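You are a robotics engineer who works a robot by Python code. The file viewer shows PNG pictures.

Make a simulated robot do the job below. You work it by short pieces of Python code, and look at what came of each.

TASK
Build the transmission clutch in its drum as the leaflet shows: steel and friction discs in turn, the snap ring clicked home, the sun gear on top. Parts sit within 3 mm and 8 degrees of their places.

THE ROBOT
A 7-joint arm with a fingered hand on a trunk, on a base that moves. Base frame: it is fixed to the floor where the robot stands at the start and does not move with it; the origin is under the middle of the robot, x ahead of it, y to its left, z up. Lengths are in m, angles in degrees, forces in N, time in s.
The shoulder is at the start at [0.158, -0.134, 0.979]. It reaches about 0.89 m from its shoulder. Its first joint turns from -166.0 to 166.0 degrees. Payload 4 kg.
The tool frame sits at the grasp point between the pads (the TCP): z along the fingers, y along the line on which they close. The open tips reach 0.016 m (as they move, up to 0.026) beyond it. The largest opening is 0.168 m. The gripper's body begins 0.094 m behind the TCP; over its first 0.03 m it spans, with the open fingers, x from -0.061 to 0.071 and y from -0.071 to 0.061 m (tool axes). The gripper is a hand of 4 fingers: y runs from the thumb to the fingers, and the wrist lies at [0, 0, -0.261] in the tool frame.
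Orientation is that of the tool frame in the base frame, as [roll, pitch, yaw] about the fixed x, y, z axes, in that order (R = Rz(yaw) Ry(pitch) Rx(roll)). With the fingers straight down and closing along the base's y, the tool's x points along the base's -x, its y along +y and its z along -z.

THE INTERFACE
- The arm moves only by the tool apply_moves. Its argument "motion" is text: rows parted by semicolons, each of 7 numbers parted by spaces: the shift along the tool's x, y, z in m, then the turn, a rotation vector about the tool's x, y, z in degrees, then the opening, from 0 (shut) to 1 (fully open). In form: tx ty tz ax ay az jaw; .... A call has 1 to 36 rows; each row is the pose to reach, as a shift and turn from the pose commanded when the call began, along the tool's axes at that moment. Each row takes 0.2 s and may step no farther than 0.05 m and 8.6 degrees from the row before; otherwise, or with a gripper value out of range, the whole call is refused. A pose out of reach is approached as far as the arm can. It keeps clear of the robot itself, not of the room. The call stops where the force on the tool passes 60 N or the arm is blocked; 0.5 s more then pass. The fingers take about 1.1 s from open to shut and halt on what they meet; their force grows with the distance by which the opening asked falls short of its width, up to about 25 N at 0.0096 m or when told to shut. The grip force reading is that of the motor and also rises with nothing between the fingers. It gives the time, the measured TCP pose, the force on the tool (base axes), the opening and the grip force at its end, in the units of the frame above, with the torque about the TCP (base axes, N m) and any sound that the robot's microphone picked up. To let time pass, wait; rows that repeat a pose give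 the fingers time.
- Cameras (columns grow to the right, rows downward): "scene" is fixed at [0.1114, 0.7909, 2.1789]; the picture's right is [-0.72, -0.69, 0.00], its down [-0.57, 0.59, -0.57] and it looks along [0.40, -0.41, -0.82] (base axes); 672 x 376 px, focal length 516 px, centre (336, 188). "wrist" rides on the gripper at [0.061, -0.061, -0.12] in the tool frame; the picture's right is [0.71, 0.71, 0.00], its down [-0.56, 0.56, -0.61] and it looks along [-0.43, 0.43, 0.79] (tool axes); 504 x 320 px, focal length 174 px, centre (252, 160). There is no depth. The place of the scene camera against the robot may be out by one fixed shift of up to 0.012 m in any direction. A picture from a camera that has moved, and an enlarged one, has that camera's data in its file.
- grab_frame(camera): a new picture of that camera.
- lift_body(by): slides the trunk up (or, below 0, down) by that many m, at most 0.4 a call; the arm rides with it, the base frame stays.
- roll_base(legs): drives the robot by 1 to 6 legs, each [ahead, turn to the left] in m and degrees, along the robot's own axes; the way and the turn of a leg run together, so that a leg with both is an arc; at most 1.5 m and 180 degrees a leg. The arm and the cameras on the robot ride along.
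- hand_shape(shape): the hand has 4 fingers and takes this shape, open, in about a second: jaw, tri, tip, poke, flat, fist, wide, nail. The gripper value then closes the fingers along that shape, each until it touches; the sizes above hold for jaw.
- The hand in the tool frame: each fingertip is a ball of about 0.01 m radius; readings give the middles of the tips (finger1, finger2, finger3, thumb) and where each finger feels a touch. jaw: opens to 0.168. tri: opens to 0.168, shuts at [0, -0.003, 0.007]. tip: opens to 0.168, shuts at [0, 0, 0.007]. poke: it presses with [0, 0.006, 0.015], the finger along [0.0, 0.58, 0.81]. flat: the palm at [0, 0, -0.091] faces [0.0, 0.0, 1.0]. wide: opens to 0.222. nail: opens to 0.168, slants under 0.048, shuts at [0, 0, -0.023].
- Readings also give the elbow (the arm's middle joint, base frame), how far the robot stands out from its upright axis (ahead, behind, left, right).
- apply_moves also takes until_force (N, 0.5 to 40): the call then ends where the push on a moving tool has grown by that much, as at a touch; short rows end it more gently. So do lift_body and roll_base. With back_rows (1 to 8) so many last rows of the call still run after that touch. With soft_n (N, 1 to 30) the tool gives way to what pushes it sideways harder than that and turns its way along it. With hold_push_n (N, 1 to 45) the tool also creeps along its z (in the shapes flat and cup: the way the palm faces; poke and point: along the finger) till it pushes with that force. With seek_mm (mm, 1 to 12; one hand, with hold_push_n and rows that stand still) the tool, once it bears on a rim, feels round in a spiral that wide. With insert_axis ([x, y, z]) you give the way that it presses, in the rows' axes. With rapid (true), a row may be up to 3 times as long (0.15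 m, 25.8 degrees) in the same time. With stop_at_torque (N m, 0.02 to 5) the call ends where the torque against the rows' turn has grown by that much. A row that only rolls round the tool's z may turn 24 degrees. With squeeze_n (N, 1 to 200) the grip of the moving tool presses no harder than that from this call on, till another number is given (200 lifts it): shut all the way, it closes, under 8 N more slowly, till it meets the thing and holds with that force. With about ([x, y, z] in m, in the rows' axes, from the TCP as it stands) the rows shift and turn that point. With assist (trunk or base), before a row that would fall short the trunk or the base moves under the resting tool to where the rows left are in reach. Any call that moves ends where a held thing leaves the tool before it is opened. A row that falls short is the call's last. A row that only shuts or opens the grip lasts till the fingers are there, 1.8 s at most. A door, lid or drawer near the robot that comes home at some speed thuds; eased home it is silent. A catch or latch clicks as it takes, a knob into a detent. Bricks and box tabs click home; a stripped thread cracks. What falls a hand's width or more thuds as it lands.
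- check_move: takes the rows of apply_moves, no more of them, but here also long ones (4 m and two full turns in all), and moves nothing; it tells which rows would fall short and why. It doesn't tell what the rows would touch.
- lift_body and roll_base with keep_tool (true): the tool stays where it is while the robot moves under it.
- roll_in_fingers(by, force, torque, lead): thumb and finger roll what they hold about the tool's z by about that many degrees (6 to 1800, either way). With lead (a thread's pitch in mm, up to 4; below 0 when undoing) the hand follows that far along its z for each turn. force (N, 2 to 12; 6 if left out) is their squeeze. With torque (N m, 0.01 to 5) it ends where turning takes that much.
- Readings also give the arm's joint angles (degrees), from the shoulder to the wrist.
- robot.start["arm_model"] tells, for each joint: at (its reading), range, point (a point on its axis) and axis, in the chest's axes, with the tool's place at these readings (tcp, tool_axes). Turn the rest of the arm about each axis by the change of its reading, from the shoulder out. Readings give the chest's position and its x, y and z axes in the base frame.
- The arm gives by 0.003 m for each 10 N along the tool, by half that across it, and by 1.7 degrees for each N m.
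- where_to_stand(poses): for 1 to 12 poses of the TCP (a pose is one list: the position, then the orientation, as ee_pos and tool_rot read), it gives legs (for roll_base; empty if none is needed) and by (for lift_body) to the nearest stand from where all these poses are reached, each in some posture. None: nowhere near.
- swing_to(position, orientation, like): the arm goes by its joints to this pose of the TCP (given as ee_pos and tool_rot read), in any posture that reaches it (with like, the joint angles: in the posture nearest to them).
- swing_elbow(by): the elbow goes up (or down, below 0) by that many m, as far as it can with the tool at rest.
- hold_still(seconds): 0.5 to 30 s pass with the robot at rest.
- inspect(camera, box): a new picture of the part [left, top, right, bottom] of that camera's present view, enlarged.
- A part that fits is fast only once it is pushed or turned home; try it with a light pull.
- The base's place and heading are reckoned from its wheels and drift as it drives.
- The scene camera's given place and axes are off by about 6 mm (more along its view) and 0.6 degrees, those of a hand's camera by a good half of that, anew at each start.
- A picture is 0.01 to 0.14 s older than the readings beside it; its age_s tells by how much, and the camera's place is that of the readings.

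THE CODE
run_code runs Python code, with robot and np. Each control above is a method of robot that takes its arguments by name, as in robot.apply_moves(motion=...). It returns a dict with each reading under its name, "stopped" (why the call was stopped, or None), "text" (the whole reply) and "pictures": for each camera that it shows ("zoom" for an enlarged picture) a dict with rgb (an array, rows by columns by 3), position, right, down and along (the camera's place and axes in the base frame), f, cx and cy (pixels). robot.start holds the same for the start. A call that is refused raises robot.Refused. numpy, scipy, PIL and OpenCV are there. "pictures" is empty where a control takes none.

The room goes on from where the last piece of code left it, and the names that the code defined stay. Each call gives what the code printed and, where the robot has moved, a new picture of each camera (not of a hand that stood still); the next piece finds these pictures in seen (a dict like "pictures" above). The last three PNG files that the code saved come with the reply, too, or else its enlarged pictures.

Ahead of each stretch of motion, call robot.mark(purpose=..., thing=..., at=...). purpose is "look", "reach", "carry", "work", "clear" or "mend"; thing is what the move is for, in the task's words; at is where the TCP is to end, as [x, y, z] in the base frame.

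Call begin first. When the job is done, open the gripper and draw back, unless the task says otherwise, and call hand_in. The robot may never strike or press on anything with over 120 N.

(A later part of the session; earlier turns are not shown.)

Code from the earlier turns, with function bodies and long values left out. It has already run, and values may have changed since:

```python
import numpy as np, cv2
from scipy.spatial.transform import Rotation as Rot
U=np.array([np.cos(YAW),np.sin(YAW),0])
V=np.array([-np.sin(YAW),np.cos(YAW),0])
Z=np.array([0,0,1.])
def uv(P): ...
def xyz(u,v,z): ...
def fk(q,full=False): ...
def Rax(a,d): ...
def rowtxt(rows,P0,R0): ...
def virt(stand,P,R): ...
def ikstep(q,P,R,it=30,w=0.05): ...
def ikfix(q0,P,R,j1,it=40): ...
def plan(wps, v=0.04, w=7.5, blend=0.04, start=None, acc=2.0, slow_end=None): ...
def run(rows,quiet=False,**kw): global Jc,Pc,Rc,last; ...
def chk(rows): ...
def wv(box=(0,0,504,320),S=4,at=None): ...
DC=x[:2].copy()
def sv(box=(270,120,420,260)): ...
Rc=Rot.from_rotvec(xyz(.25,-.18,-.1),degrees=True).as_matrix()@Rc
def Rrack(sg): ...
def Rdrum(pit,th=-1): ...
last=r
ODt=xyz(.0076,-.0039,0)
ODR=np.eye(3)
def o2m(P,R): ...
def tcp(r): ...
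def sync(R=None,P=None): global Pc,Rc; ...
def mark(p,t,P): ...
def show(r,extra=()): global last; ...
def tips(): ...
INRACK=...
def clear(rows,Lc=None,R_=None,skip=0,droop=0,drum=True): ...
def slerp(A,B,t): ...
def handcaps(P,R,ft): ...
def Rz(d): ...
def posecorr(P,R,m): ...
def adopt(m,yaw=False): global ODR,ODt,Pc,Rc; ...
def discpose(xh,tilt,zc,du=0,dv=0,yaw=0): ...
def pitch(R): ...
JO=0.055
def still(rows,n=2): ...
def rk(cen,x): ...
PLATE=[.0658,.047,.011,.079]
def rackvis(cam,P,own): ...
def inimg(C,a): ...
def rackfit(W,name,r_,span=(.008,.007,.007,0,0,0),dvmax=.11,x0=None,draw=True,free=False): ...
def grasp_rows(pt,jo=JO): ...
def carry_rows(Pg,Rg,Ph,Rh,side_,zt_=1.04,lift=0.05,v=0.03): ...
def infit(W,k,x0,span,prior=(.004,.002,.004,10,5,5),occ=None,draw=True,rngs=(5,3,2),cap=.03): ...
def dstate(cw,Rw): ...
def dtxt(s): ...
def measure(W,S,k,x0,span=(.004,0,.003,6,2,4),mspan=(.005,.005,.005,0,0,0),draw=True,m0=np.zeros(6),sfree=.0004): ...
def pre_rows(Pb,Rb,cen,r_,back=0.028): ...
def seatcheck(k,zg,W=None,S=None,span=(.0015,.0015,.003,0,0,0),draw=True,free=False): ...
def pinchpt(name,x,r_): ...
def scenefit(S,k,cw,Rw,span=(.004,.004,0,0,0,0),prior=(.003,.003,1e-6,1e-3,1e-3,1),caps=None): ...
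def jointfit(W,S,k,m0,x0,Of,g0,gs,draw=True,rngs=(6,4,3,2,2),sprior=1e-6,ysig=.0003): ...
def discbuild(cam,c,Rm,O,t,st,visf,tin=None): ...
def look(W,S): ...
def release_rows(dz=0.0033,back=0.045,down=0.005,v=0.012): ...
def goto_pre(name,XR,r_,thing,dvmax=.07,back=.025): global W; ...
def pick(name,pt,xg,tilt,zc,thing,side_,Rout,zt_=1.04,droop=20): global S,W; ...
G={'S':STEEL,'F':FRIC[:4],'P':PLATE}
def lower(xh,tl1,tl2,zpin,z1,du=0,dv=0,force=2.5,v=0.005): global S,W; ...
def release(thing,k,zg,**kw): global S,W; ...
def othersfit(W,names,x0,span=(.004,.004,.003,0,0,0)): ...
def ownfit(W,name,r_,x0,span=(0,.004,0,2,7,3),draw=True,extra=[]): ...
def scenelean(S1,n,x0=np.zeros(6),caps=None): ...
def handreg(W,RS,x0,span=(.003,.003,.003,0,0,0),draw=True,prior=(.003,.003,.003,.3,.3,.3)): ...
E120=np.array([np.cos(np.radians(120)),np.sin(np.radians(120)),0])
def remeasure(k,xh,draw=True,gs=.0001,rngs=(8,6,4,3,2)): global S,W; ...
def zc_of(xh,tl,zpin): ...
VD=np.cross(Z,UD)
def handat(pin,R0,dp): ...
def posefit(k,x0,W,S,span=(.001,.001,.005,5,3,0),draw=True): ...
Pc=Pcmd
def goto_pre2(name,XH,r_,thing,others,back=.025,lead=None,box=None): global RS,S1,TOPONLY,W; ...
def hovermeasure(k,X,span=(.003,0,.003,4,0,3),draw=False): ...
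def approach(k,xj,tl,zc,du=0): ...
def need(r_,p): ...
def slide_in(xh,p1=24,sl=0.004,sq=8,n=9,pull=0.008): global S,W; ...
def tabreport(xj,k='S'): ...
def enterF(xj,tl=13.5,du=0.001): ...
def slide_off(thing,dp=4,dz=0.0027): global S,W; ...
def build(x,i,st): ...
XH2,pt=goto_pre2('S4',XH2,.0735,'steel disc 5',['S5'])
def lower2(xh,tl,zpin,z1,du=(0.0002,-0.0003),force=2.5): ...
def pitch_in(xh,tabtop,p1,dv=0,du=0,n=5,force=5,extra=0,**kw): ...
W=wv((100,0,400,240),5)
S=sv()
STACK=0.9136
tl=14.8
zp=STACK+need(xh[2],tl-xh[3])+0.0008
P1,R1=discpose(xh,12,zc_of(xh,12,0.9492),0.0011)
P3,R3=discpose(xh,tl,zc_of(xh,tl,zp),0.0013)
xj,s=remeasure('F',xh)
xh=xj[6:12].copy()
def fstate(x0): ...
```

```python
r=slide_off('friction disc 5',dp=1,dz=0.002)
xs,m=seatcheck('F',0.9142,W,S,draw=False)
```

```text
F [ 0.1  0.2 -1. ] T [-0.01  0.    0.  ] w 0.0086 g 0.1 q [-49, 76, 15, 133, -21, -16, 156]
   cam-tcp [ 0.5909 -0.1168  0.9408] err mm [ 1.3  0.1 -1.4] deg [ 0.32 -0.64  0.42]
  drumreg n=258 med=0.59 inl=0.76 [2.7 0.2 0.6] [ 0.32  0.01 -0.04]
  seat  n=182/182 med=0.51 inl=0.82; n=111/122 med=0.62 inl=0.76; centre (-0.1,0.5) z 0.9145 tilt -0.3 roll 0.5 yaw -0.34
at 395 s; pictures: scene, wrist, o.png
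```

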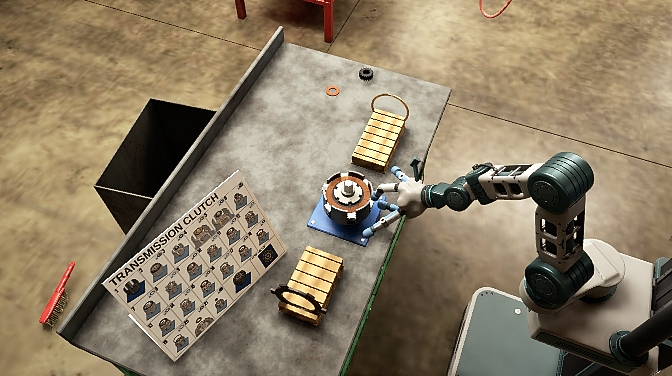

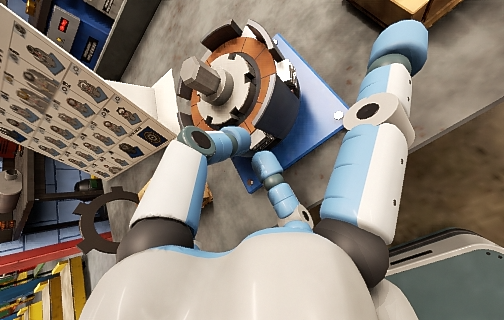

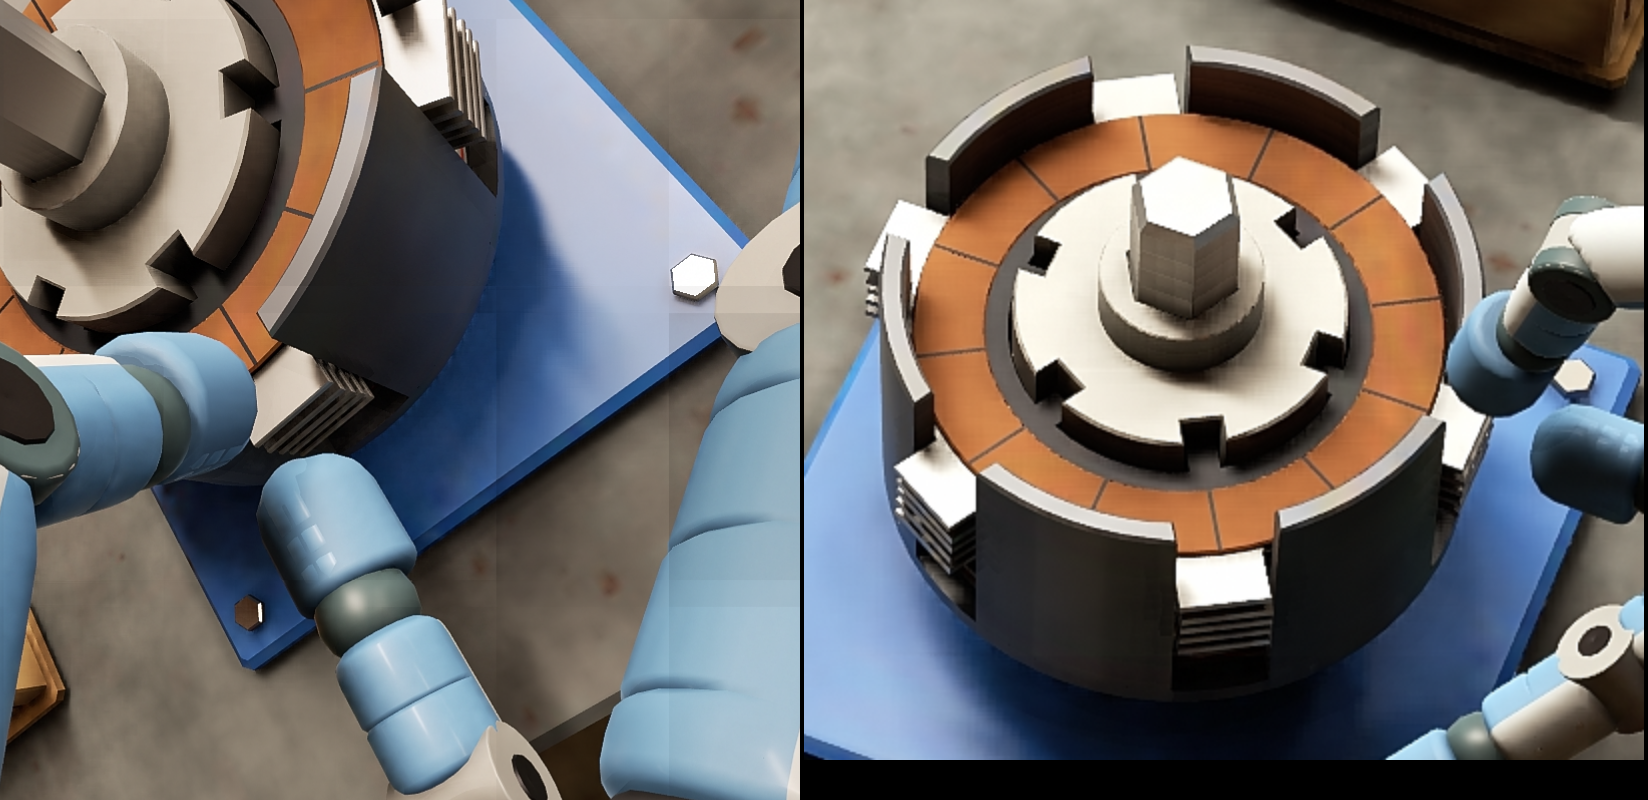

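```python
STACK=0.9162; TOPONLY=False
S1=sv((250,215,370,330)); caps=handcaps(Pc,Rc,last['fingertips'])
RS={'S5':scenelean(S1,'S5',caps=caps)}
def Rap(al,p):
    # tool x level, hand pointing at azimuth al (from +u, left positive), pitched down by p, thumb up
    return Rz(al)@Rdrum(p)
RP=Rax(VD,8)@Rrack(-1); print(pitch(RP),uv(RP[:,0]),uv(Rap(90,90)[:,0]),uv(Rap(90,90)[:,1]))
c,Rm=rk(INRACK['S5'][0],RS['S5'][0]); ptP=c+Rm@E120*0.066+xyz(*XH2[:3])
Pg=ptP-RP[:,2]*.007; JP=0.12
Pp=Pg-RP[:,2]*.03; Pq=Pg-RP[:,2]*.05
mid=(Pc+Pq)/2; mid[2]=1.0
rowsP=plan([(Pc+Z*0.035-U*0.012+V*0.005,slerp(Rc,RP,0.08),JO),(mid-U*0.015,slerp(Rc,RP,0.55),JP),(Pq,RP,JP),(Pp,RP,JP)],v=0.035,blend=[0.02,0.06,0.015],acc=1.5)
clear(rowsP)
XP=np.array([0,0,.064,21,0,0.])
Ph,Rh=discpose(XP,15,0.982); print(uv(Ph),pitch(Rh))
def plate_path(Pg,Rg):
    u0,v0,z0=uv(Pg)
    wps=[(Pg+Z*.042-U*.008,Rax(VD,3)@Rg,0),(xyz(u0-.06,v0-.03,z0+.065),Rap(80,84),0),(xyz(.59,v0-.16,1.045),Rap(48,52),0),(xyz(.61,-.05,1.05),Rap(14,12),0),(xyz(*uv(Ph)[:2],1.035),Rh,0),(Ph,Rh,0)]
    return plan(wps,v=0.03,w=6.5,blend=[.012,.03,.04,.03,.012],start=(Pg,Rg,0),acc=2,slow_end=3)
rowsC=plate_path(Pg,RP)
sv_=INRACK.pop('S5'); clear(rowsC,0.064,0.079,skip=4,droop=28); INRACK['S5']=sv_
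print('int gx',sum(R[2,0] for P,R,j in rowsC)*.2,[round(R[2,0],2) for P,R,j in rowsC])
allr=rowsP+[(Pg,RP,JP)]+rowsC
print(robot.check_move(motion=rowtxt(allr[::2]+[allr[-1]],Pc,Rc))['text'][:600])
```

```text
S5  n=331/333 med=0.16 inl=0.96; [0.1 0.2 0. ] [0.05 0.11 0.05]
68.00000000000001 [0.9272 0.0067 0.3746] [1.     0.0073 0.    ] [ 0.0073 -1.      0.    ]
clear hand 21@14 rows 15
[ 0.6225 -0.1175  0.9978] -6.000000000000002
clear hand 17@26 disc 10@26 rows 27
int gx 0.33845775611052864 [np.float64(0.36), np.float64(0.33), np.float64(0.25), np.float64(0.16), np.float64(0.06), np.float64(0.02), np.float64(0.03), np.float64(0.04), np.float64(0.04), np.float64(0.04), np.float64(0.03), np.float64(0.02), np.float64(0.02), np.float64(0.03), np.float64(0.04), np.float64(0.05), np.float64(0.05), np.float64(0.05), np.float64(0.04), np.float64(0.02), np.float64(0.01), np.float64(0.01), np.float64(0.01), np.float64(0.0), np.float64(-0.0), np.float64(-0.0), np.float64(-0.0)]
every row is in reach
fingertips at the last pose, as now bent (base frame): [[0.656, 0.012, 0.998], [0.625, 0.123, 0.986], [0.568, 0.228, 0.997], [0.623, 0.123, 1.013]]
at 395 s; pictures: scene, wrist, 2758_zoom.png, 2759_zoom.png, 2760_zoom.png
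```

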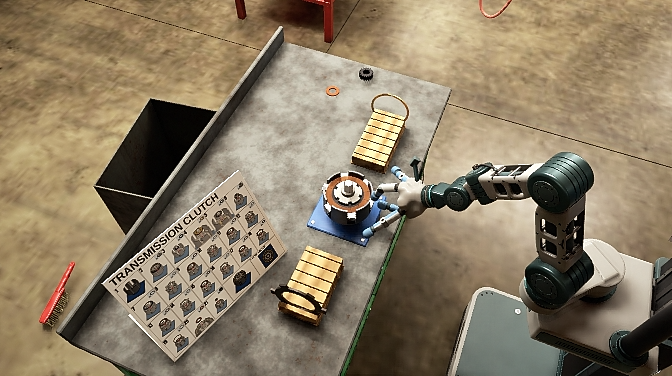

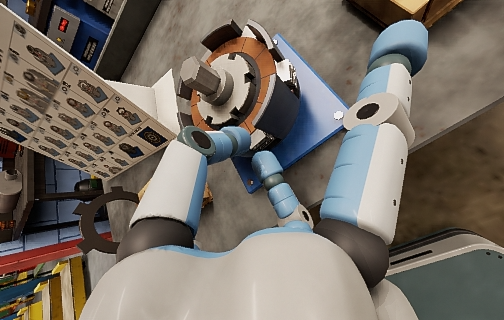

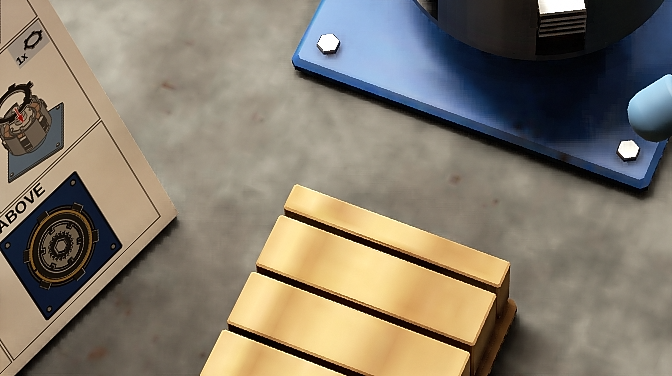

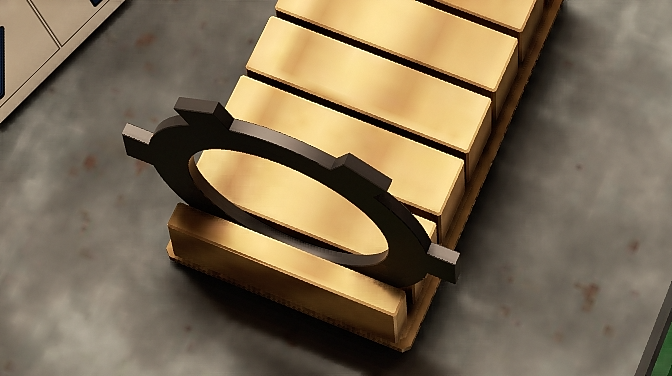

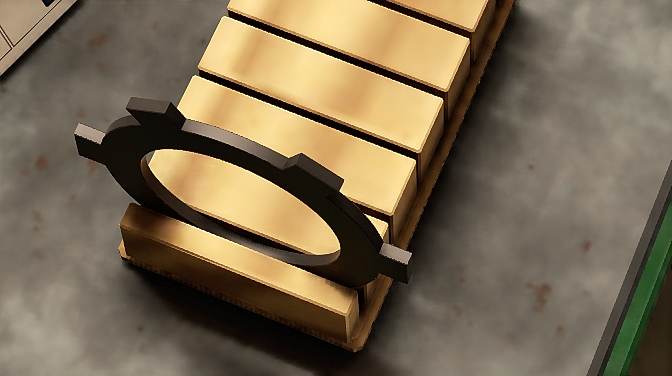

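```python
mark('reach','pressure plate',Pg)
r=run(still(rowsP,2),squeeze_n=200)
W=wv((100,0,400,240),5)
xr,pf_=handreg(W,RS,XH2,prior=(.003,.003,.002,.2,.2,.2))
c,Rm=pf_('S5'); pt=c+Rm@E120*0.066; print('  pinch in tool',((pt-Pc)@Rc*1000).round(1))
```

```text
F [0.2 0.1 0. ] T [ 0.02 -0.01 -0.03] w 0.0193 g 0.0 q [-53, 23, 40, 63, 20, 55, 101]
   cam-tcp [0.6364 0.231  0.9856] err mm [-3.4  1.6 -2.3] deg [-0.19 -0.62  0.53]
  hand  n=211/214 med=0.44 inl=0.98; [-1.8 -4.8 -1.2] [0.36 0.67 0.16]
  pinch in tool [ 0.6 -0.3 34.5]
at 398 s; pictures: scene, wrist, o.png
```

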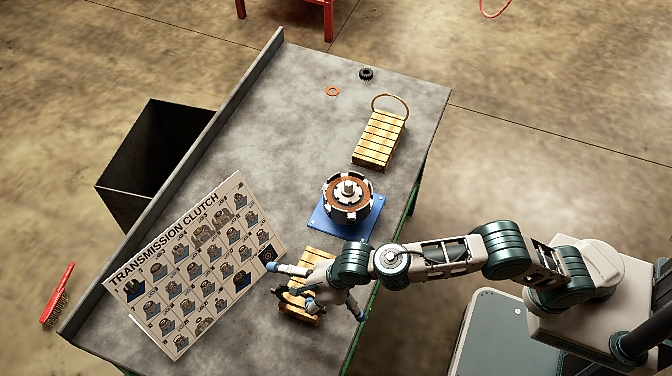

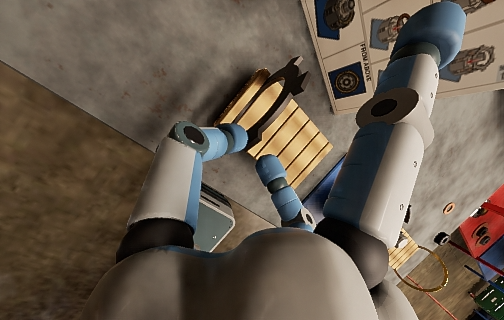

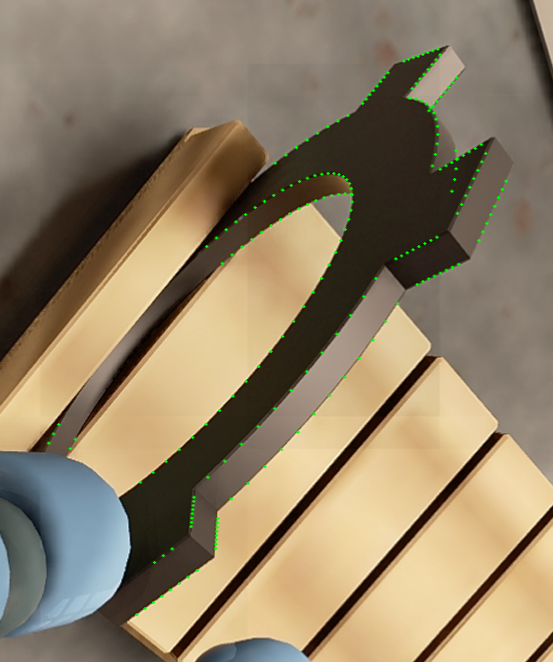

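```python
rowsG,Pg=grasp_rows(pt,JP)
r=run(rowsG+[(Pg,Rc,JP),(Pg,Rc,0)]); tips()
INRACK.pop('S5')
if r['touch'][1] is not None and r['touch'][3] is not None:
    u0,v0,z0=uv(Pg)
    mark('carry','pressure plate',xyz(0.627,-0.117,0.945))
    rows=plan([(Pg+Z*.042-U*.008,Rax(VD,3)@Rc,0),(xyz(u0-.06,v0-.03,z0+.065),Rap(80,84),0)],v=0.03,w=6.5,blend=.012,acc=2,slow_end=2)
    r=run(still(rows,2)); tips()
    W=wv((100,0,400,240),5); TOPONLY=False
    xa,L=infit(W,'P',[0,0,.065,2,0,0],[.012,0,.003,3,0,10],prior=(.01,.001,.004,10,5,10))
```

```text
F [-0.1  0.2 -0. ] T [ 0.02 -0.01  0.01] w 0.0027 g 25.1 q [-52, 22, 43, 63, 18, 53, 103] | touch: [None, [0.0, 0.0036, 0.0059], None, [0.0001, -0.0014, 0.0064]]
   cam-tcp [0.6476 0.2306 0.9616] err mm [-3.   0.8 -1. ] deg [-0.11 -0.47  0.47]
   tips [0.0007, 0.0098, 0.005] [0.0003, -0.0097, 0.0064]
F [-0.   0.3 -3.8] T [-0.04  0.01 -0.01] w 0.0028 g 25.1 q [-55, 32, 56, 23, 33, 99, 90] | touch: [None, [-0.0003, 0.004, 0.0056], None, [0.0003, -0.0017, 0.0059]]
   cam-tcp [0.5886 0.1995 1.0257] err mm [-1.9 -0.3 -1.9] deg [ 0.04 -0.51  0.66]
   tips [0.0007, 0.0098, 0.005] [0.0003, -0.0097, 0.0064]
  infit  n=299/310 med=0.48 inl=0.90; [-0.2  1.6 65.8] [0.41 0.23 0.06]
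at 406 s; pictures: scene, wrist, o.png
```

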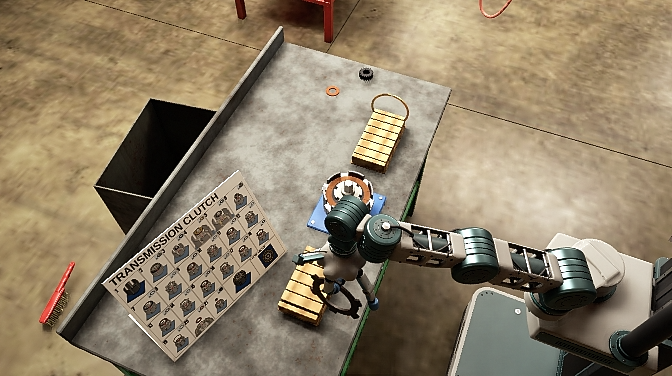

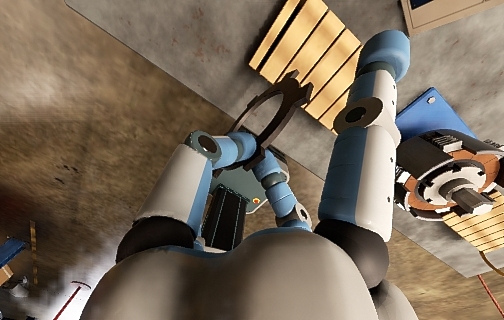

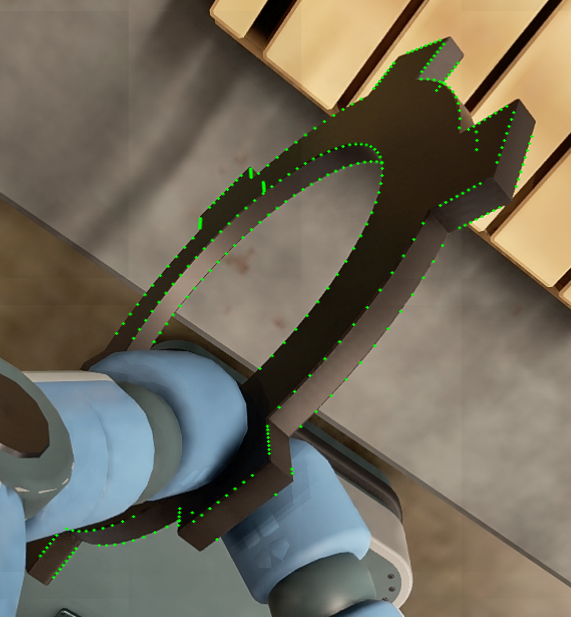

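```python
u0,v0,z0=uv(Pc)
rows=plan([(xyz(.59,.07,1.045),Rap(48,52),0),(xyz(.60,.0,1.05),Rap(28,28),0)],v=0.03,w=6.5,blend=.04,acc=2,slow_end=2)
clear(rows,0.066,0.079,droop=30); chk(rows)
r=run(still(rows,2)); tips()
W=wv((100,0,400,240),5)
xa,L=infit(W,'P',[0,0,.064,16,0,0],[.003,0,.004,10,2,3],prior=(.01,.001,.004,10,5,10))
```

```text
clear hand 72@13 disc 29@0 rows 14
check: would fall short: row 6, 7, 8, 9, 10, 11, 12, 13, 14 (row 6: joint 4, 5 at its end (1 is at the shoulder); short by 0.004 m and 2.0 degrees; another posture of the arm reaches the last pose; with assist the robot looks for a place from which the rows are in reach)
F [ 0.   0.3 -4.9] T [-0.08  0.07 -0.03] w 0.0031 g 25.1 q [-71, 65, 67, 1, 84, 111, 48] | touch: [None, [0.0007, 0.0045, 0.0054], None, [-0.0003, -0.0031, 0.0047]] | out of reach, approached as far as the arm can: row 7 (row 7: joint 4, 5 at its end (1 is at the shoulder); short by 0.018 m and 7.0 degrees)
   cam-tcp [0.5886 0.1078 1.0413] err mm [-11.4 107.8  -8.7] deg [-24.44  23.69  28.5 ]
   tips [0.0, 0.0101, 0.0048] [-0.0003, -0.0094, 0.0063]
  infit  n=298/308 med=0.61 inl=0.86; [-0.6  0.9 65.8] [8.11 0.18 0.26]
at 408 s; pictures: scene, wrist, o.png
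```

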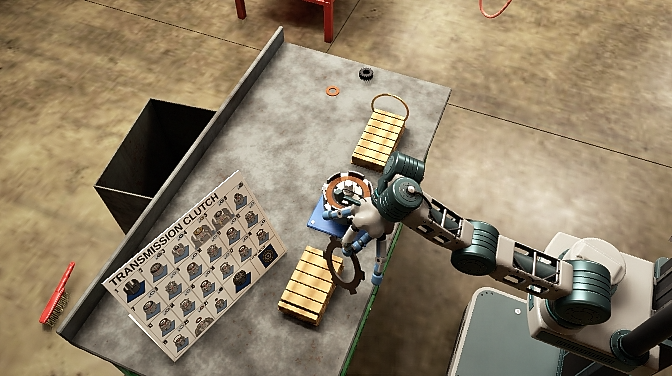

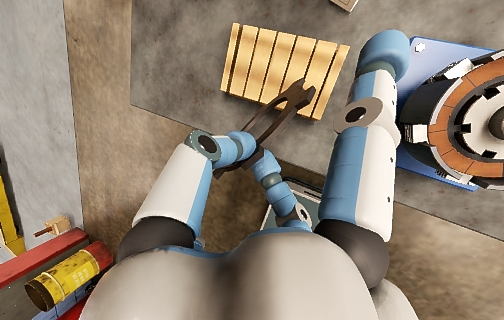

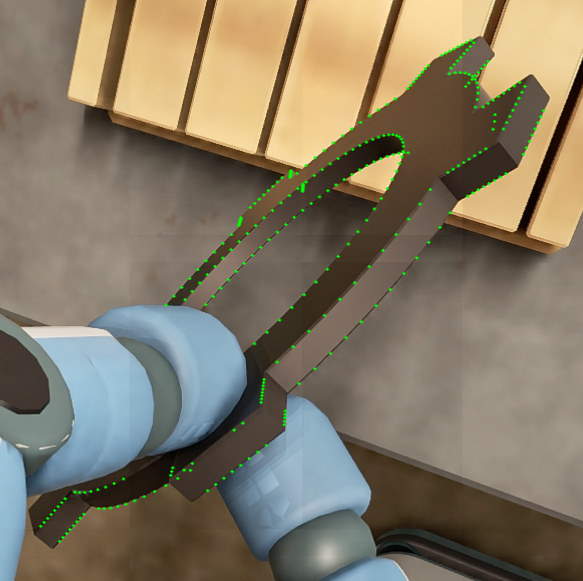

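```python
sync(); print(uv(Pc),pitch(Rc),uv(Rc[:,0]),uv(Rc[:,2]))
def stand():
    cp=o2m(np.array(last['chest position']),np.eye(3))[0]; return (uv(cp)[0],uv(cp)[1],last['robot x, y, heading'][2]+np.degrees(np.arctan2(ODR[1,0],ODR[0,0]))),cp[2]
st,cz=stand(); print(st,cz)
def fkm(q):
    p,R=fk(q);Rb=Rz(st[2]);return xyz(st[0],st[1],cz)+Rb@p,Rb@R
q0=np.array(last['joint angles']); P0,R0=fkm(q0); print(uv(P0-Pc),Rot.from_matrix(R0@Rc.T).magnitude())
def ikm(q,P,R): P_,R_=virt(st,P,R); return ikstep(np.array(q,float),P_-[0,0,cz],R_,80)
for tg in ((xyz(.60,.0,1.05),Rap(28,28)),(xyz(.61,-.05,1.05),Rap(14,12)),(xyz(.58,.08,1.03),Rap(40,45))):
    q1,e=ikm([-70,90,35,105,-30,0,130],*tg); print('target',q1.round(0),e)
    for t in np.linspace(0,1,9):
        P,R=fkm(q0+(q1-q0)*t); print('   ',uv(P).round(3),'pitch %.0f gx %.2f gy %.2f'%(pitch(R),R[2,0],R[2,1]))
```

```text
[0.5886 0.1078 1.0413] 61.60131514607361 [ 0.85   -0.5261  0.0271] [ 0.2703  0.3913 -0.8797]
(np.float64(-0.045282129798591794), np.float64(-0.1288241764942454), np.float64(21.859014478247367)) 1.0835817165715638
[ 0.0008 -0.0011 -0.0013] 0.0023470391597781343
target [-54.  87.  13. 122. -51.   2. 141.] 9.473538771524055e-07
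    [0.589 0.107 1.04 ] pitch 62 gx 0.03 gy -0.47
    [0.593 0.003 1.02 ] pitch 77 gx 0.08 gy -0.20
    [ 0.603 -0.086  1.014] pitch 80 gx 0.18 gy -0.01
    [ 0.618 -0.147  1.009] pitch 73 gx 0.29 gy 0.07
    [ 0.634 -0.172  0.999] pitch 67 gx 0.39 gy 0.02
    [ 0.643 -0.161  0.987] pitch 63 gx 0.44 gy -0.13
    [ 0.64  -0.119  0.984] pitch 56 gx 0.42 gy -0.38
    [ 0.624 -0.059  1.003] pitch 44 gx 0.28 gy -0.67
    [ 0.6  -0.    1.05] pitch 28 gx 0.00 gy -0.88
target [-59.  98.  24. 129. -60. -25. 128.] 6.806665328984434e-07
    [0.589 0.107 1.04 ] pitch 62 gx 0.03 gy -0.47
    [ 0.595 -0.017  1.004] pitch 80 gx 0.11 gy -0.15
    [ 0.608 -0.118  0.987] pitch 76 gx 0.22 gy 0.08
    [ 0.63  -0.181  0.969] pitch 68 gx 0.34 gy 0.16
    [ 0.65  -0.198  0.946] pitch 62 gx 0.45 gy 0.09
    [ 0.659 -0.172  0.928] pitch 56 gx 0.54 gy -0.13
    [ 0.653 -0.12   0.935] pitch 45 gx 0.53 gy -0.46
    [ 0.636 -0.069  0.978] pitch 30 gx 0.36 gy -0.79
    [ 0.61 -0.05  1.05] pitch 12 gx 0.00 gy -0.98
target [-58.  75.  13. 110. -40.  23. 150.] 1.2784903779592246e-06
    [0.589 0.107 1.04 ] pitch 62 gx 0.03 gy -0.47
    [0.59  0.032 1.028] pitch 75 gx 0.05 gy -0.25
    [ 0.598 -0.032  1.026] pitch 81 gx 0.13 gy -0.08
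    [ 0.612 -0.076  1.026] pitch 77 gx 0.23 gy 0.00
    [ 0.627 -0.094  1.023] pitch 72 gx 0.31 gy -0.01
    [ 0.637 -0.083  1.015] pitch 68 gx 0.35 gy -0.12
    [ 0.634 -0.046  1.008] pitch 64 gx 0.33 gy -0.29
    [0.614 0.012 1.01 ] pitch 56 gx 0.22 gy -0.51
    [0.58 0.08 1.03] pitch 45 gx 0.00 gy -0.71
at 408 s; pictures: none, as the robot has not moved
```

```python
for P_ in (xyz(.57,.12,1.03),xyz(.54,.08,1.01),xyz(.52,.04,1.0),xyz(.50,.02,1.0),xyz(.50,-.05,1.0)):
    for al in (50,60):
        q1,e=ikm([-60,50,40,50,0,90,130],P_,Rap(al,90)); print(uv(P_).round(2),al,q1.round(0),round(e,4))
def variant(al,Pv):
    wps=[(xyz(.575,.11,1.035),Rap(al,90),0),(Pv,Rap(al,90),0),(Pv+xyz(.02,0,.01),Rap(al-15,65),0),(xyz(.57,-.02,1.045),Rap(25,33),0),(xyz(.61,-.08,1.05),Rap(8,6),0),(xyz(*uv(Ph)[:2],1.035),Rh,0)]
    return plan(wps,v=0.03,w=6.5,blend=[.01,.01,.04,.04,.03],acc=2,slow_end=2)
for al in (55,65):
    for Pv in (xyz(.53,.06,1.01),xyz(.50,.02,1.0)):
        rows=variant(al,Pv); clear(rows,0.066,0.079,droop=28); print(al,uv(Pv),robot.check_move(motion=rowtxt(rows[:36],Pc,Rc))['text'].split('\n')[0][:200])
```

```text
[0.57 0.12 1.03] 50 [-58.  42.  42.  48.  28.  90. 118.] 0.0
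[0.57 0.12 1.03] 60 [-61.  46.  42.  48.  17.  90. 118.] 0.0
[0.54 0.08 1.01] 50 [-67.  60.  34.  66.  -0.  81. 137.] 0.0
[0.54 0.08 1.01] 60 [-66.  59.  33.  67.  -0.  80. 127.] 0.0
[0.52 0.04 1.  ] 50 [-69.  67.  29.  75.  -0.  76. 131.] 0.0
[0.52 0.04 1.  ] 60 [-68.  66.  29.  75.  -0.  76. 121.] 0.0
[0.5  0.02 1.  ] 50 [-70.  72.  25.  81.  -0.  74. 129.] 0.0
[0.5  0.02 1.  ] 60 [-70.  71.  25.  81.  -0.  74. 119.] 0.0
[ 0.5  -0.05  1.  ] 50 [-65.  75.  24.  83.  -0.  73. 120.] 0.0
[ 0.5  -0.05  1.  ] 60 [-65.  75.  23.  84.  -0.  73. 110.] 0.0
clear hand 45@25 disc 5@20 rows 26
55 [0.53 0.06 1.01] would fall short: row 13, 14, 15, 16, 17, 18, 19, 20, 21, 22, 23, 24, 25, 26 (row 13: joint 4, 5 at its end (1 is at the shoulder); short by 0.01 m and 7.0 degrees; another posture of the arm reaches 
clear hand 45@26 disc 3@21 rows 27
55 [0.5  0.02 1.  ] would fall short: row 14, 15, 16, 17, 18, 19, 20, 21, 22, 23, 24, 25, 26, 27 (row 14: joint 4, 5 at its end (1 is at the shoulder); short by 0.007 m and 6.0 degrees; another posture of the arm reaches
clear hand 45@26 disc 5@21 rows 27
65 [0.53 0.06 1.01] would fall short: row 13, 14, 15, 16, 17, 18, 19, 20, 21, 22, 23, 24, 25, 26, 27 (row 13: joint 4, 5 at its end (1 is at the shoulder); short by 0.004 m and 4.0 degrees; another posture of the arm rea
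clear hand 45@27 disc 4@22 rows 28
65 [0.5  0.02 1.  ] would fall short: row 15, 16, 17, 18, 19, 20, 21, 22, 23, 24, 25, 26, 27, 28 (row 15: joint 4, 5 at its end (1 is at the shoulder); short by 0.009 m and 7.0 degrees; another posture of the arm reaches
at 408 s; pictures: scene, wrist
```

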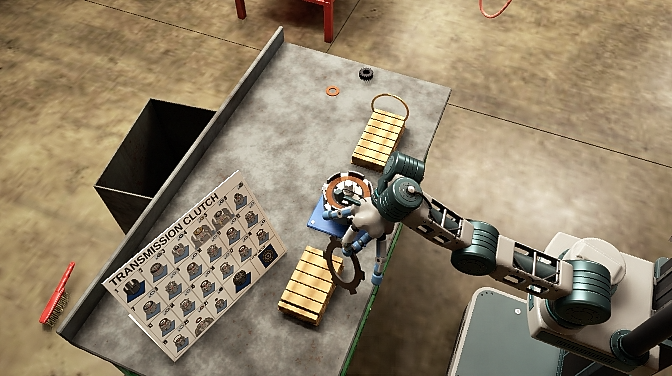

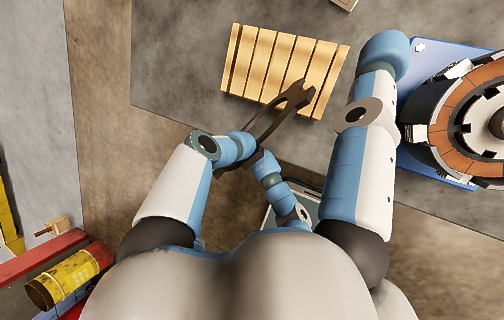

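```python
def simswing(P,R,like):
    q1,e=ikm(like,P,R); rows=[]
    for t in np.linspace(0,1,9):
        P_,R_=fkm(q0+(q1-q0)*t); rows.append((P_,R_,0)); print('   ',uv(P_).round(3),'pitch %.0f gx %.2f gy %.2f'%(pitch(R_),R_[2,0],R_[2,1]))
    print(q1.round(0),e); clear(rows,0.066,0.079,droop=28); return q1
q1=simswing(xyz(.53,.08,1.03),Rap(50,75),[-70,65,25,85,-20,60,135])
q1=simswing(xyz(.54,.12,1.03),Rap(50,62),[-70,65,25,85,-20,50,135])
```

```text
[0.589 0.107 1.04 ] pitch 62 gx 0.03 gy -0.47
    [0.585 0.068 1.039] pitch 72 gx 0.01 gy -0.31
    [0.584 0.033 1.041] pitch 80 gx 0.02 gy -0.18
    [0.586 0.008 1.045] pitch 84 gx 0.06 gy -0.09
    [ 0.588 -0.005  1.047] pitch 84 gx 0.10 gy -0.04
    [ 0.588 -0.004  1.046] pitch 82 gx 0.13 gy -0.04
    [0.58  0.011 1.041] pitch 81 gx 0.13 gy -0.09
    [0.562 0.04  1.035] pitch 79 gx 0.09 gy -0.17
    [0.53 0.08 1.03] pitch 75 gx 0.00 gy -0.26
[-58.  61.  16.  91. -26.  62. 151.] 1.8910863750631453e-06
clear hand 81@4 disc 7@5 rows 9
    [0.589 0.107 1.04 ] pitch 62 gx 0.03 gy -0.47
    [0.587 0.057 1.035] pitch 73 gx 0.03 gy -0.29
    [0.59  0.015 1.037] pitch 81 gx 0.07 gy -0.14
    [ 0.597 -0.014  1.04 ] pitch 82 gx 0.13 gy -0.06
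    [ 0.606 -0.024  1.041] pitch 78 gx 0.20 gy -0.04
    [ 0.61  -0.014  1.038] pitch 76 gx 0.23 gy -0.08
    [0.603 0.015 1.032] pitch 73 gx 0.22 gy -0.19
    [0.58  0.062 1.027] pitch 69 gx 0.15 gy -0.32
    [0.54 0.12 1.03] pitch 62 gx 0.00 gy -0.47
[-60.  66.  14.  99. -34.  46. 154.] 1.555880051280737e-06
clear hand 76@3 disc 1@3 rows 9
at 408 s; pictures: none, as the robot has not moved
```

```python
rows=plan([(xyz(.52,.11,1.04),Rap(55,90),0)],v=0.03,w=6.5,acc=1.5,slow_end=1.5)
clear(rows,0.066,0.079,droop=10); txt=robot.check_move(motion=rowtxt(rows,Pc,Rc))['text'].split('\n')[0]; print(txt)
if 'every row' in txt:
    mark('mend','pressure plate',xyz(.52,.09,1.04))
    r=run(rows); q0=np.array(last['joint angles']); st,cz=stand()
    q1=simswing(xyz(.52,.09,1.04),Rap(48,76),[-70,65,25,85,-20,60,135])
```

```text
clear hand 132@0 disc 46@0 rows 6
every row is in reach
F [ 0.1  0.4 -3.1] T [-0.02  0.01 -0.02] w 0.0031 g 24.9 q [-64, 45, 36, 54, 57, 90, 88] | touch: [None, [-0.0003, 0.0039, 0.0064], None, [-0.0009, -0.0015, 0.0062]]
   cam-tcp [0.5197 0.1107 1.0414] err mm [-0.3  0.7  1.4] deg [-0.05 -0.41  0.01]
    [0.52  0.109 1.041] pitch 89 gx 0.01 gy -0.00
    [0.53  0.089 1.043] pitch 87 gx 0.04 gy 0.01
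    [0.538 0.074 1.043] pitch 86 gx 0.07 gy 0.01
    [0.544 0.064 1.043] pitch 84 gx 0.10 gy -0.00
    [0.548 0.059 1.042] pitch 83 gx 0.11 gy -0.03
    [0.548 0.06  1.041] pitch 82 gx 0.11 gy -0.07
    [0.543 0.066 1.04 ] pitch 81 gx 0.09 gy -0.13
    [0.534 0.076 1.039] pitch 79 gx 0.05 gy -0.18
    [0.52 0.09 1.04] pitch 76 gx 0.00 gy -0.24
[-58.  58.  14.  90. -26.  65. 156.] 2.496968615328521e-06
clear hand 116@6 disc 62@6 rows 9
at 409 s; pictures: scene, wrist
```

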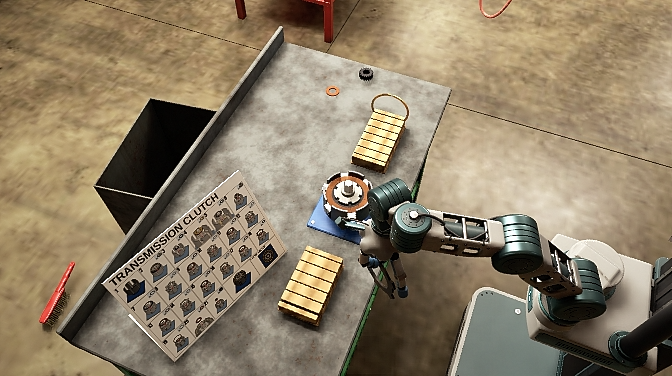

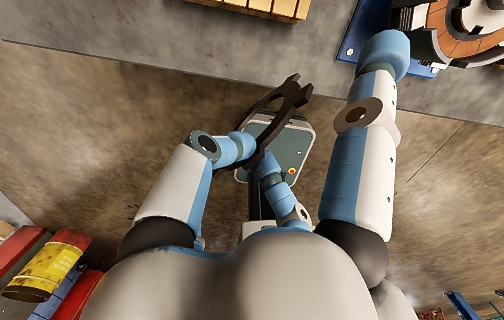

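```python
Pt,Rt_=xyz(.525,.07,1.045),Rap(48,74)
P_,R_=virt(st,Pt,Rt_); q1,e,_s=ikfix(np.array([-58,58,14,90,-26,65,156.]),P_-[0,0,cz],R_,-70); print(q1.round(0),e)
rows=[(*fkm(q0+(q1-q0)*t),0) for t in np.linspace(0,1,9)]; clear(rows,0.066,0.079,droop=28)
def swing(P,R,like):
    global Pc,Rc,last
    r=robot.swing_to(position=[float(x) for x in ODR.T@(P-ODt)],orientation=[float(x) for x in Rot.from_matrix(ODR.T@R).as_euler('xyz',degrees=True)],like=[float(x) for x in like]); show(r)
    Pm,Rm_=tcp(r); print('  err',(uv(Pm-P)*1000).round(1),np.degrees(Rot.from_matrix(Rm_@R.T).magnitude())); Pc,Rc=P.copy(),R.copy(); return r
r=swing(Pt,Rt_,q1); tips()
W=wv((100,0,400,240),5)
xa,L=infit(W,'P',[0,0,.0655,4,0,0],[.005,0,.003,4,0,5],prior=(.01,.001,.004,10,5,10))
rows=plan([(xyz(.55,.0,1.06),Rap(28,35),0),(xyz(.59,-.06,1.06),Rap(10,8),0),(xyz(*uv(Ph)[:2],1.045),Rh,0)],v=0.03,w=6.5,blend=[.04,.03],acc=2,slow_end=2)
clear(rows,0.066,0.079,droop=28); chk(rows)
```

```text
[-70.  78.  22.  77. -37.  68. 159.] 9.514376661324139e-05
clear hand 110@6 disc 58@6 rows 9
Traceback (most recent call last):
  File "code206", line 8, in <module>
    r=swing(Pt,Rt_,q1); tips()
  File "code206", line 6, in swing
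    r=robot.swing_to(position=[float(x) for x in ODR.T@(P-ODt)],orientation=[float(x) for x in Rot.from_matrix(ODR.T@R).as_euler('xyz',degrees=True)],like=[float(x) for x in like]); show(r)
Refused: it found no way there; nothing moved
at 409 s; pictures: scene, wrist
```

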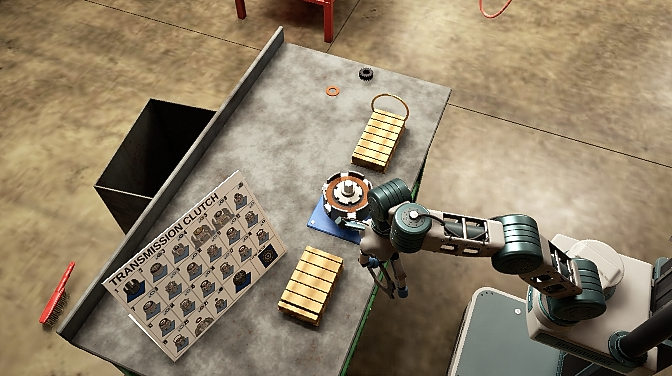

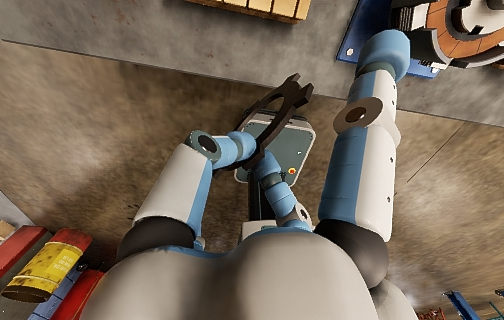

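```python
done=False
for Pt,Rt_,j1 in ((xyz(.525,.08,1.04),Rap(60,76),-64),(xyz(.52,.09,1.03),Rap(70,80),-64),(xyz(.52,.09,1.03),Rap(60,84),-62),(xyz(.52,.09,1.02),Rap(60,90),-64)):
    P_,R_=virt(st,Pt,Rt_); q1,e,_s=ikfix(np.array([-58,58,14,90,-20,65,146.]),P_-[0,0,cz],R_,j1); print(q1.round(0),e)
    rows=[(*fkm(q0+(q1-q0)*t),0) for t in np.linspace(0,1,9)]; clear(rows,0.066,0.079,droop=28)
    try: r=swing(Pt,Rt_,q1); done=True; break
    except robot.Refused as ex: print('refused',ex)
if done:
    tips(); W=wv((100,0,400,240),5)
    xa,L=infit(W,'P',[0,0,.0655,4,0,0],[.005,0,.003,4,0,5],prior=(.01,.001,.004,10,5,10))
    rows=plan([(xyz(.55,.0,1.06),Rap(28,35),0),(xyz(.59,-.06,1.06),Rap(10,8),0),(xyz(*uv(Ph)[:2],1.045),Rh,0)],v=0.03,w=6.5,blend=[.04,.03],acc=2,slow_end=2)
    clear(rows,0.066,0.079,droop=28); chk(rows)
```

```text
[-64.  71.  23.  77. -41.  70. 153.] 2.104866367024466e-05
clear hand 111@5 disc 53@5 rows 9
refused it found no way there; nothing moved
[-64.  67.  25.  74. -38.  74. 144.] 1.7984570370408757e-05
clear hand 116@5 disc 53@5 rows 9
refused it found no way there; nothing moved
[-62.  59.  23.  77. -21.  76. 143.] 1.9268958617998023e-05
clear hand 117@5 disc 65@5 rows 9
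refused it found no way there; nothing moved
[-64.  55.  27.  72.  -0.  81. 129.] 3.374116777650529e-05
clear hand 117@7 disc 72@6 rows 9
refused it found no way there; nothing moved
at 409 s; pictures: scene, wrist
```

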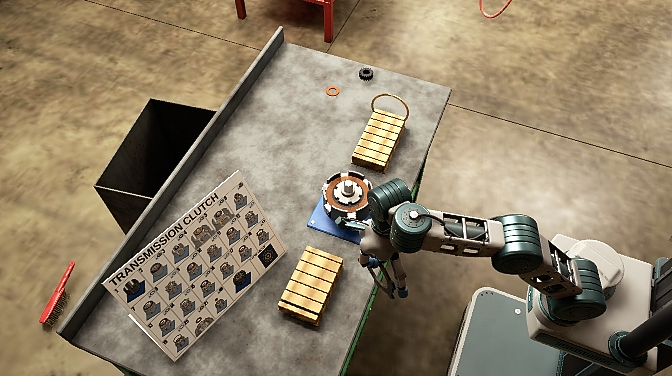

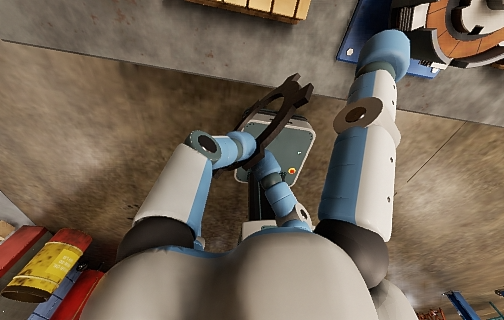

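```python
def Rtl(al,az,x): return Rax(Rz(az)@VD,-x)@Rap(al,90)
Pa,Ra=fkm(q0+np.r_[0,0,0,0,0,-12,0]); print('tilt azimuth',np.degrees(np.arctan2(uv(Ra[:,2])[1],uv(Ra[:,2])[0])))
def variant(az,x,Pv):
    wps=[(Pv,Rtl(52,az,x),0),(Pv+xyz(.01,-.02,.005),Rtl(42,20,28),0),(xyz(.545,.0,1.06),Rtl(22,27,58),0),(xyz(.59,-.07,1.06),Rap(8,8),0),(xyz(*uv(Ph)[:2],1.045),Rh,0)]
    return plan(wps,v=0.03,w=6.5,blend=[.02,.03,.04,.03],acc=1.5,slow_end=2)
for az,x in ((-30,12),(-45,12),(-15,14)):
    rows=variant(az,x,xyz(.525,.08,1.04)); clear(rows,0.066,0.079,droop=28); print(az,x,'int gx %.2f'%(sum(R[2,0] for P,R,j in rows)*.2),robot.check_move(motion=rowtxt(rows[:36],Pc,Rc))['text'].split('\n')[0][:200])
```

```text
tilt azimuth -35.976793042349
clear hand 53@19 disc 12@15 rows 20
-30 12 int gx 0.24 every row is in reach
clear hand 53@20 disc 13@16 rows 21
-45 12 int gx 0.27 every row is in reach
clear hand 53@19 disc 12@15 rows 20
-15 14 int gx 0.24 every row is in reach
at 409 s; pictures: scene, wrist
```

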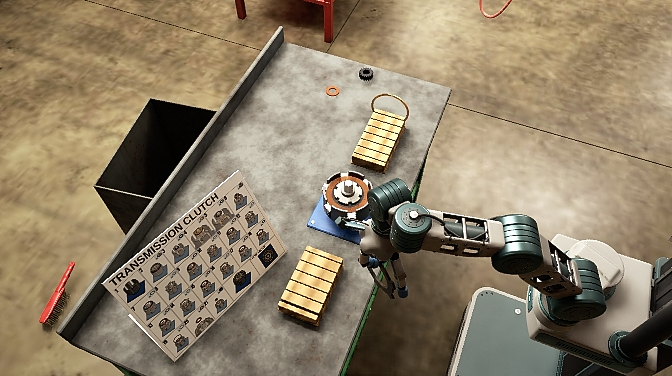

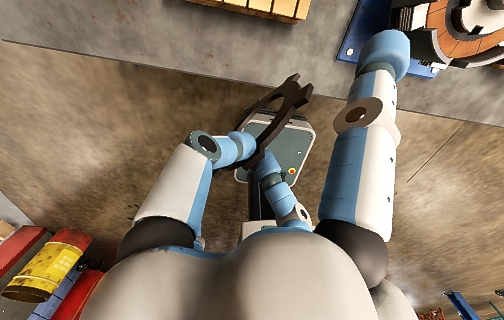

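```python
Pv=xyz(.525,.08,1.04)
wps=[(Pv,Rtl(52,-30,12),0),(Pv+xyz(.01,-.02,.008),Rtl(40,22,28),0),(xyz(.545,.0,1.065),Rtl(20,28,58),0),(xyz(.59,-.07,1.068),Rtl(4,8,82),0),(xyz(*uv(Ph)[:2],1.045),Rh,0),(xyz(*uv(Ph)[:2],1.012),Rh,0)]
rows=plan(wps,v=0.028,w=6,blend=[.02,.03,.04,.03,.015],acc=1.5,slow_end=3)
clear(rows,0.066,0.079,droop=28); txt=robot.check_move(motion=rowtxt(rows,Pc,Rc))['text'].split('\n')[0]; print(txt,sum(R[2,0] for P,R,j in rows)*.2)
if 'every row' in txt:
    mark('carry','pressure plate',xyz(0.627,-0.117,0.945))
    r=run(still(rows,3)); tips()
    W=wv((100,0,400,240),5); S=sv(); TOPONLY=True
    XP=np.array([-.001,0,.064,21,0,1.])
    G['P']=PLATE
    xj,s=hovermeasure('P',XP,span=(.005,0,.004,7,2,4),draw=True)
```

```text
clear hand 28@23 disc 18@17 rows 24
every row is in reach 0.1396884430665696
F [-0.   0.1 -3.8] T [-0.02  0.22 -0.01] w 0.0047 g 24.4 q [-84, 121, 56, 102, -72, -51, 118] | touch: [None, [-0.0004, 0.0034, 0.0081], None, [0.0005, -0.0058, 0.0034]]
   cam-tcp [ 0.6219 -0.1174  1.0116] err mm [-0.6  0.1 -0.4] deg [ 0.19 -0.42  0.07]
   tips [0.0005, 0.0078, 0.0037] [0.0, -0.0112, 0.0066]
  drumreg n=136 med=0.46 inl=0.88 [ 0.1 -0.6 -1.3] [ 0.38  0.07 -0.22]
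  scene only  n=278/278 med=0.23 inl=0.92; [-0.1 -1.7 64.3] [30.22 -0.03  0.61]
  both  n=256/256 med=0.30 inl=0.89; n=278/278 med=0.29 inl=0.92; [-0.6 -2.  66.2] [30.1   0.16  0.74] scene shift [-1.7 -0.8]
   centre (-1.5,-0.1) z 0.9863 tilt 24.2 roll -0.8 yaw 0.39
  joint  n=255/258 med=0.36 inl=0.86; n=278/278 med=0.26 inl=0.93; n=134/143 med=0.45 inl=0.88; n=189/192 med=0.43 inl=0.85;
   m [ 0.1 -0.7 -1.1] [ 0.29  0.17 -0.13] held [-0.2 -1.9 64.4] [30.06  0.18  0.61] rest [-0.15  0.16  5.64 -0.   66.29 47.36 10.91 78.29]
    centre (-3.3,-0.5) z 0.9870 tilt 24.2 roll -0.7 yaw 0.35
at 416 s; pictures: scene, wrist, o.png
```

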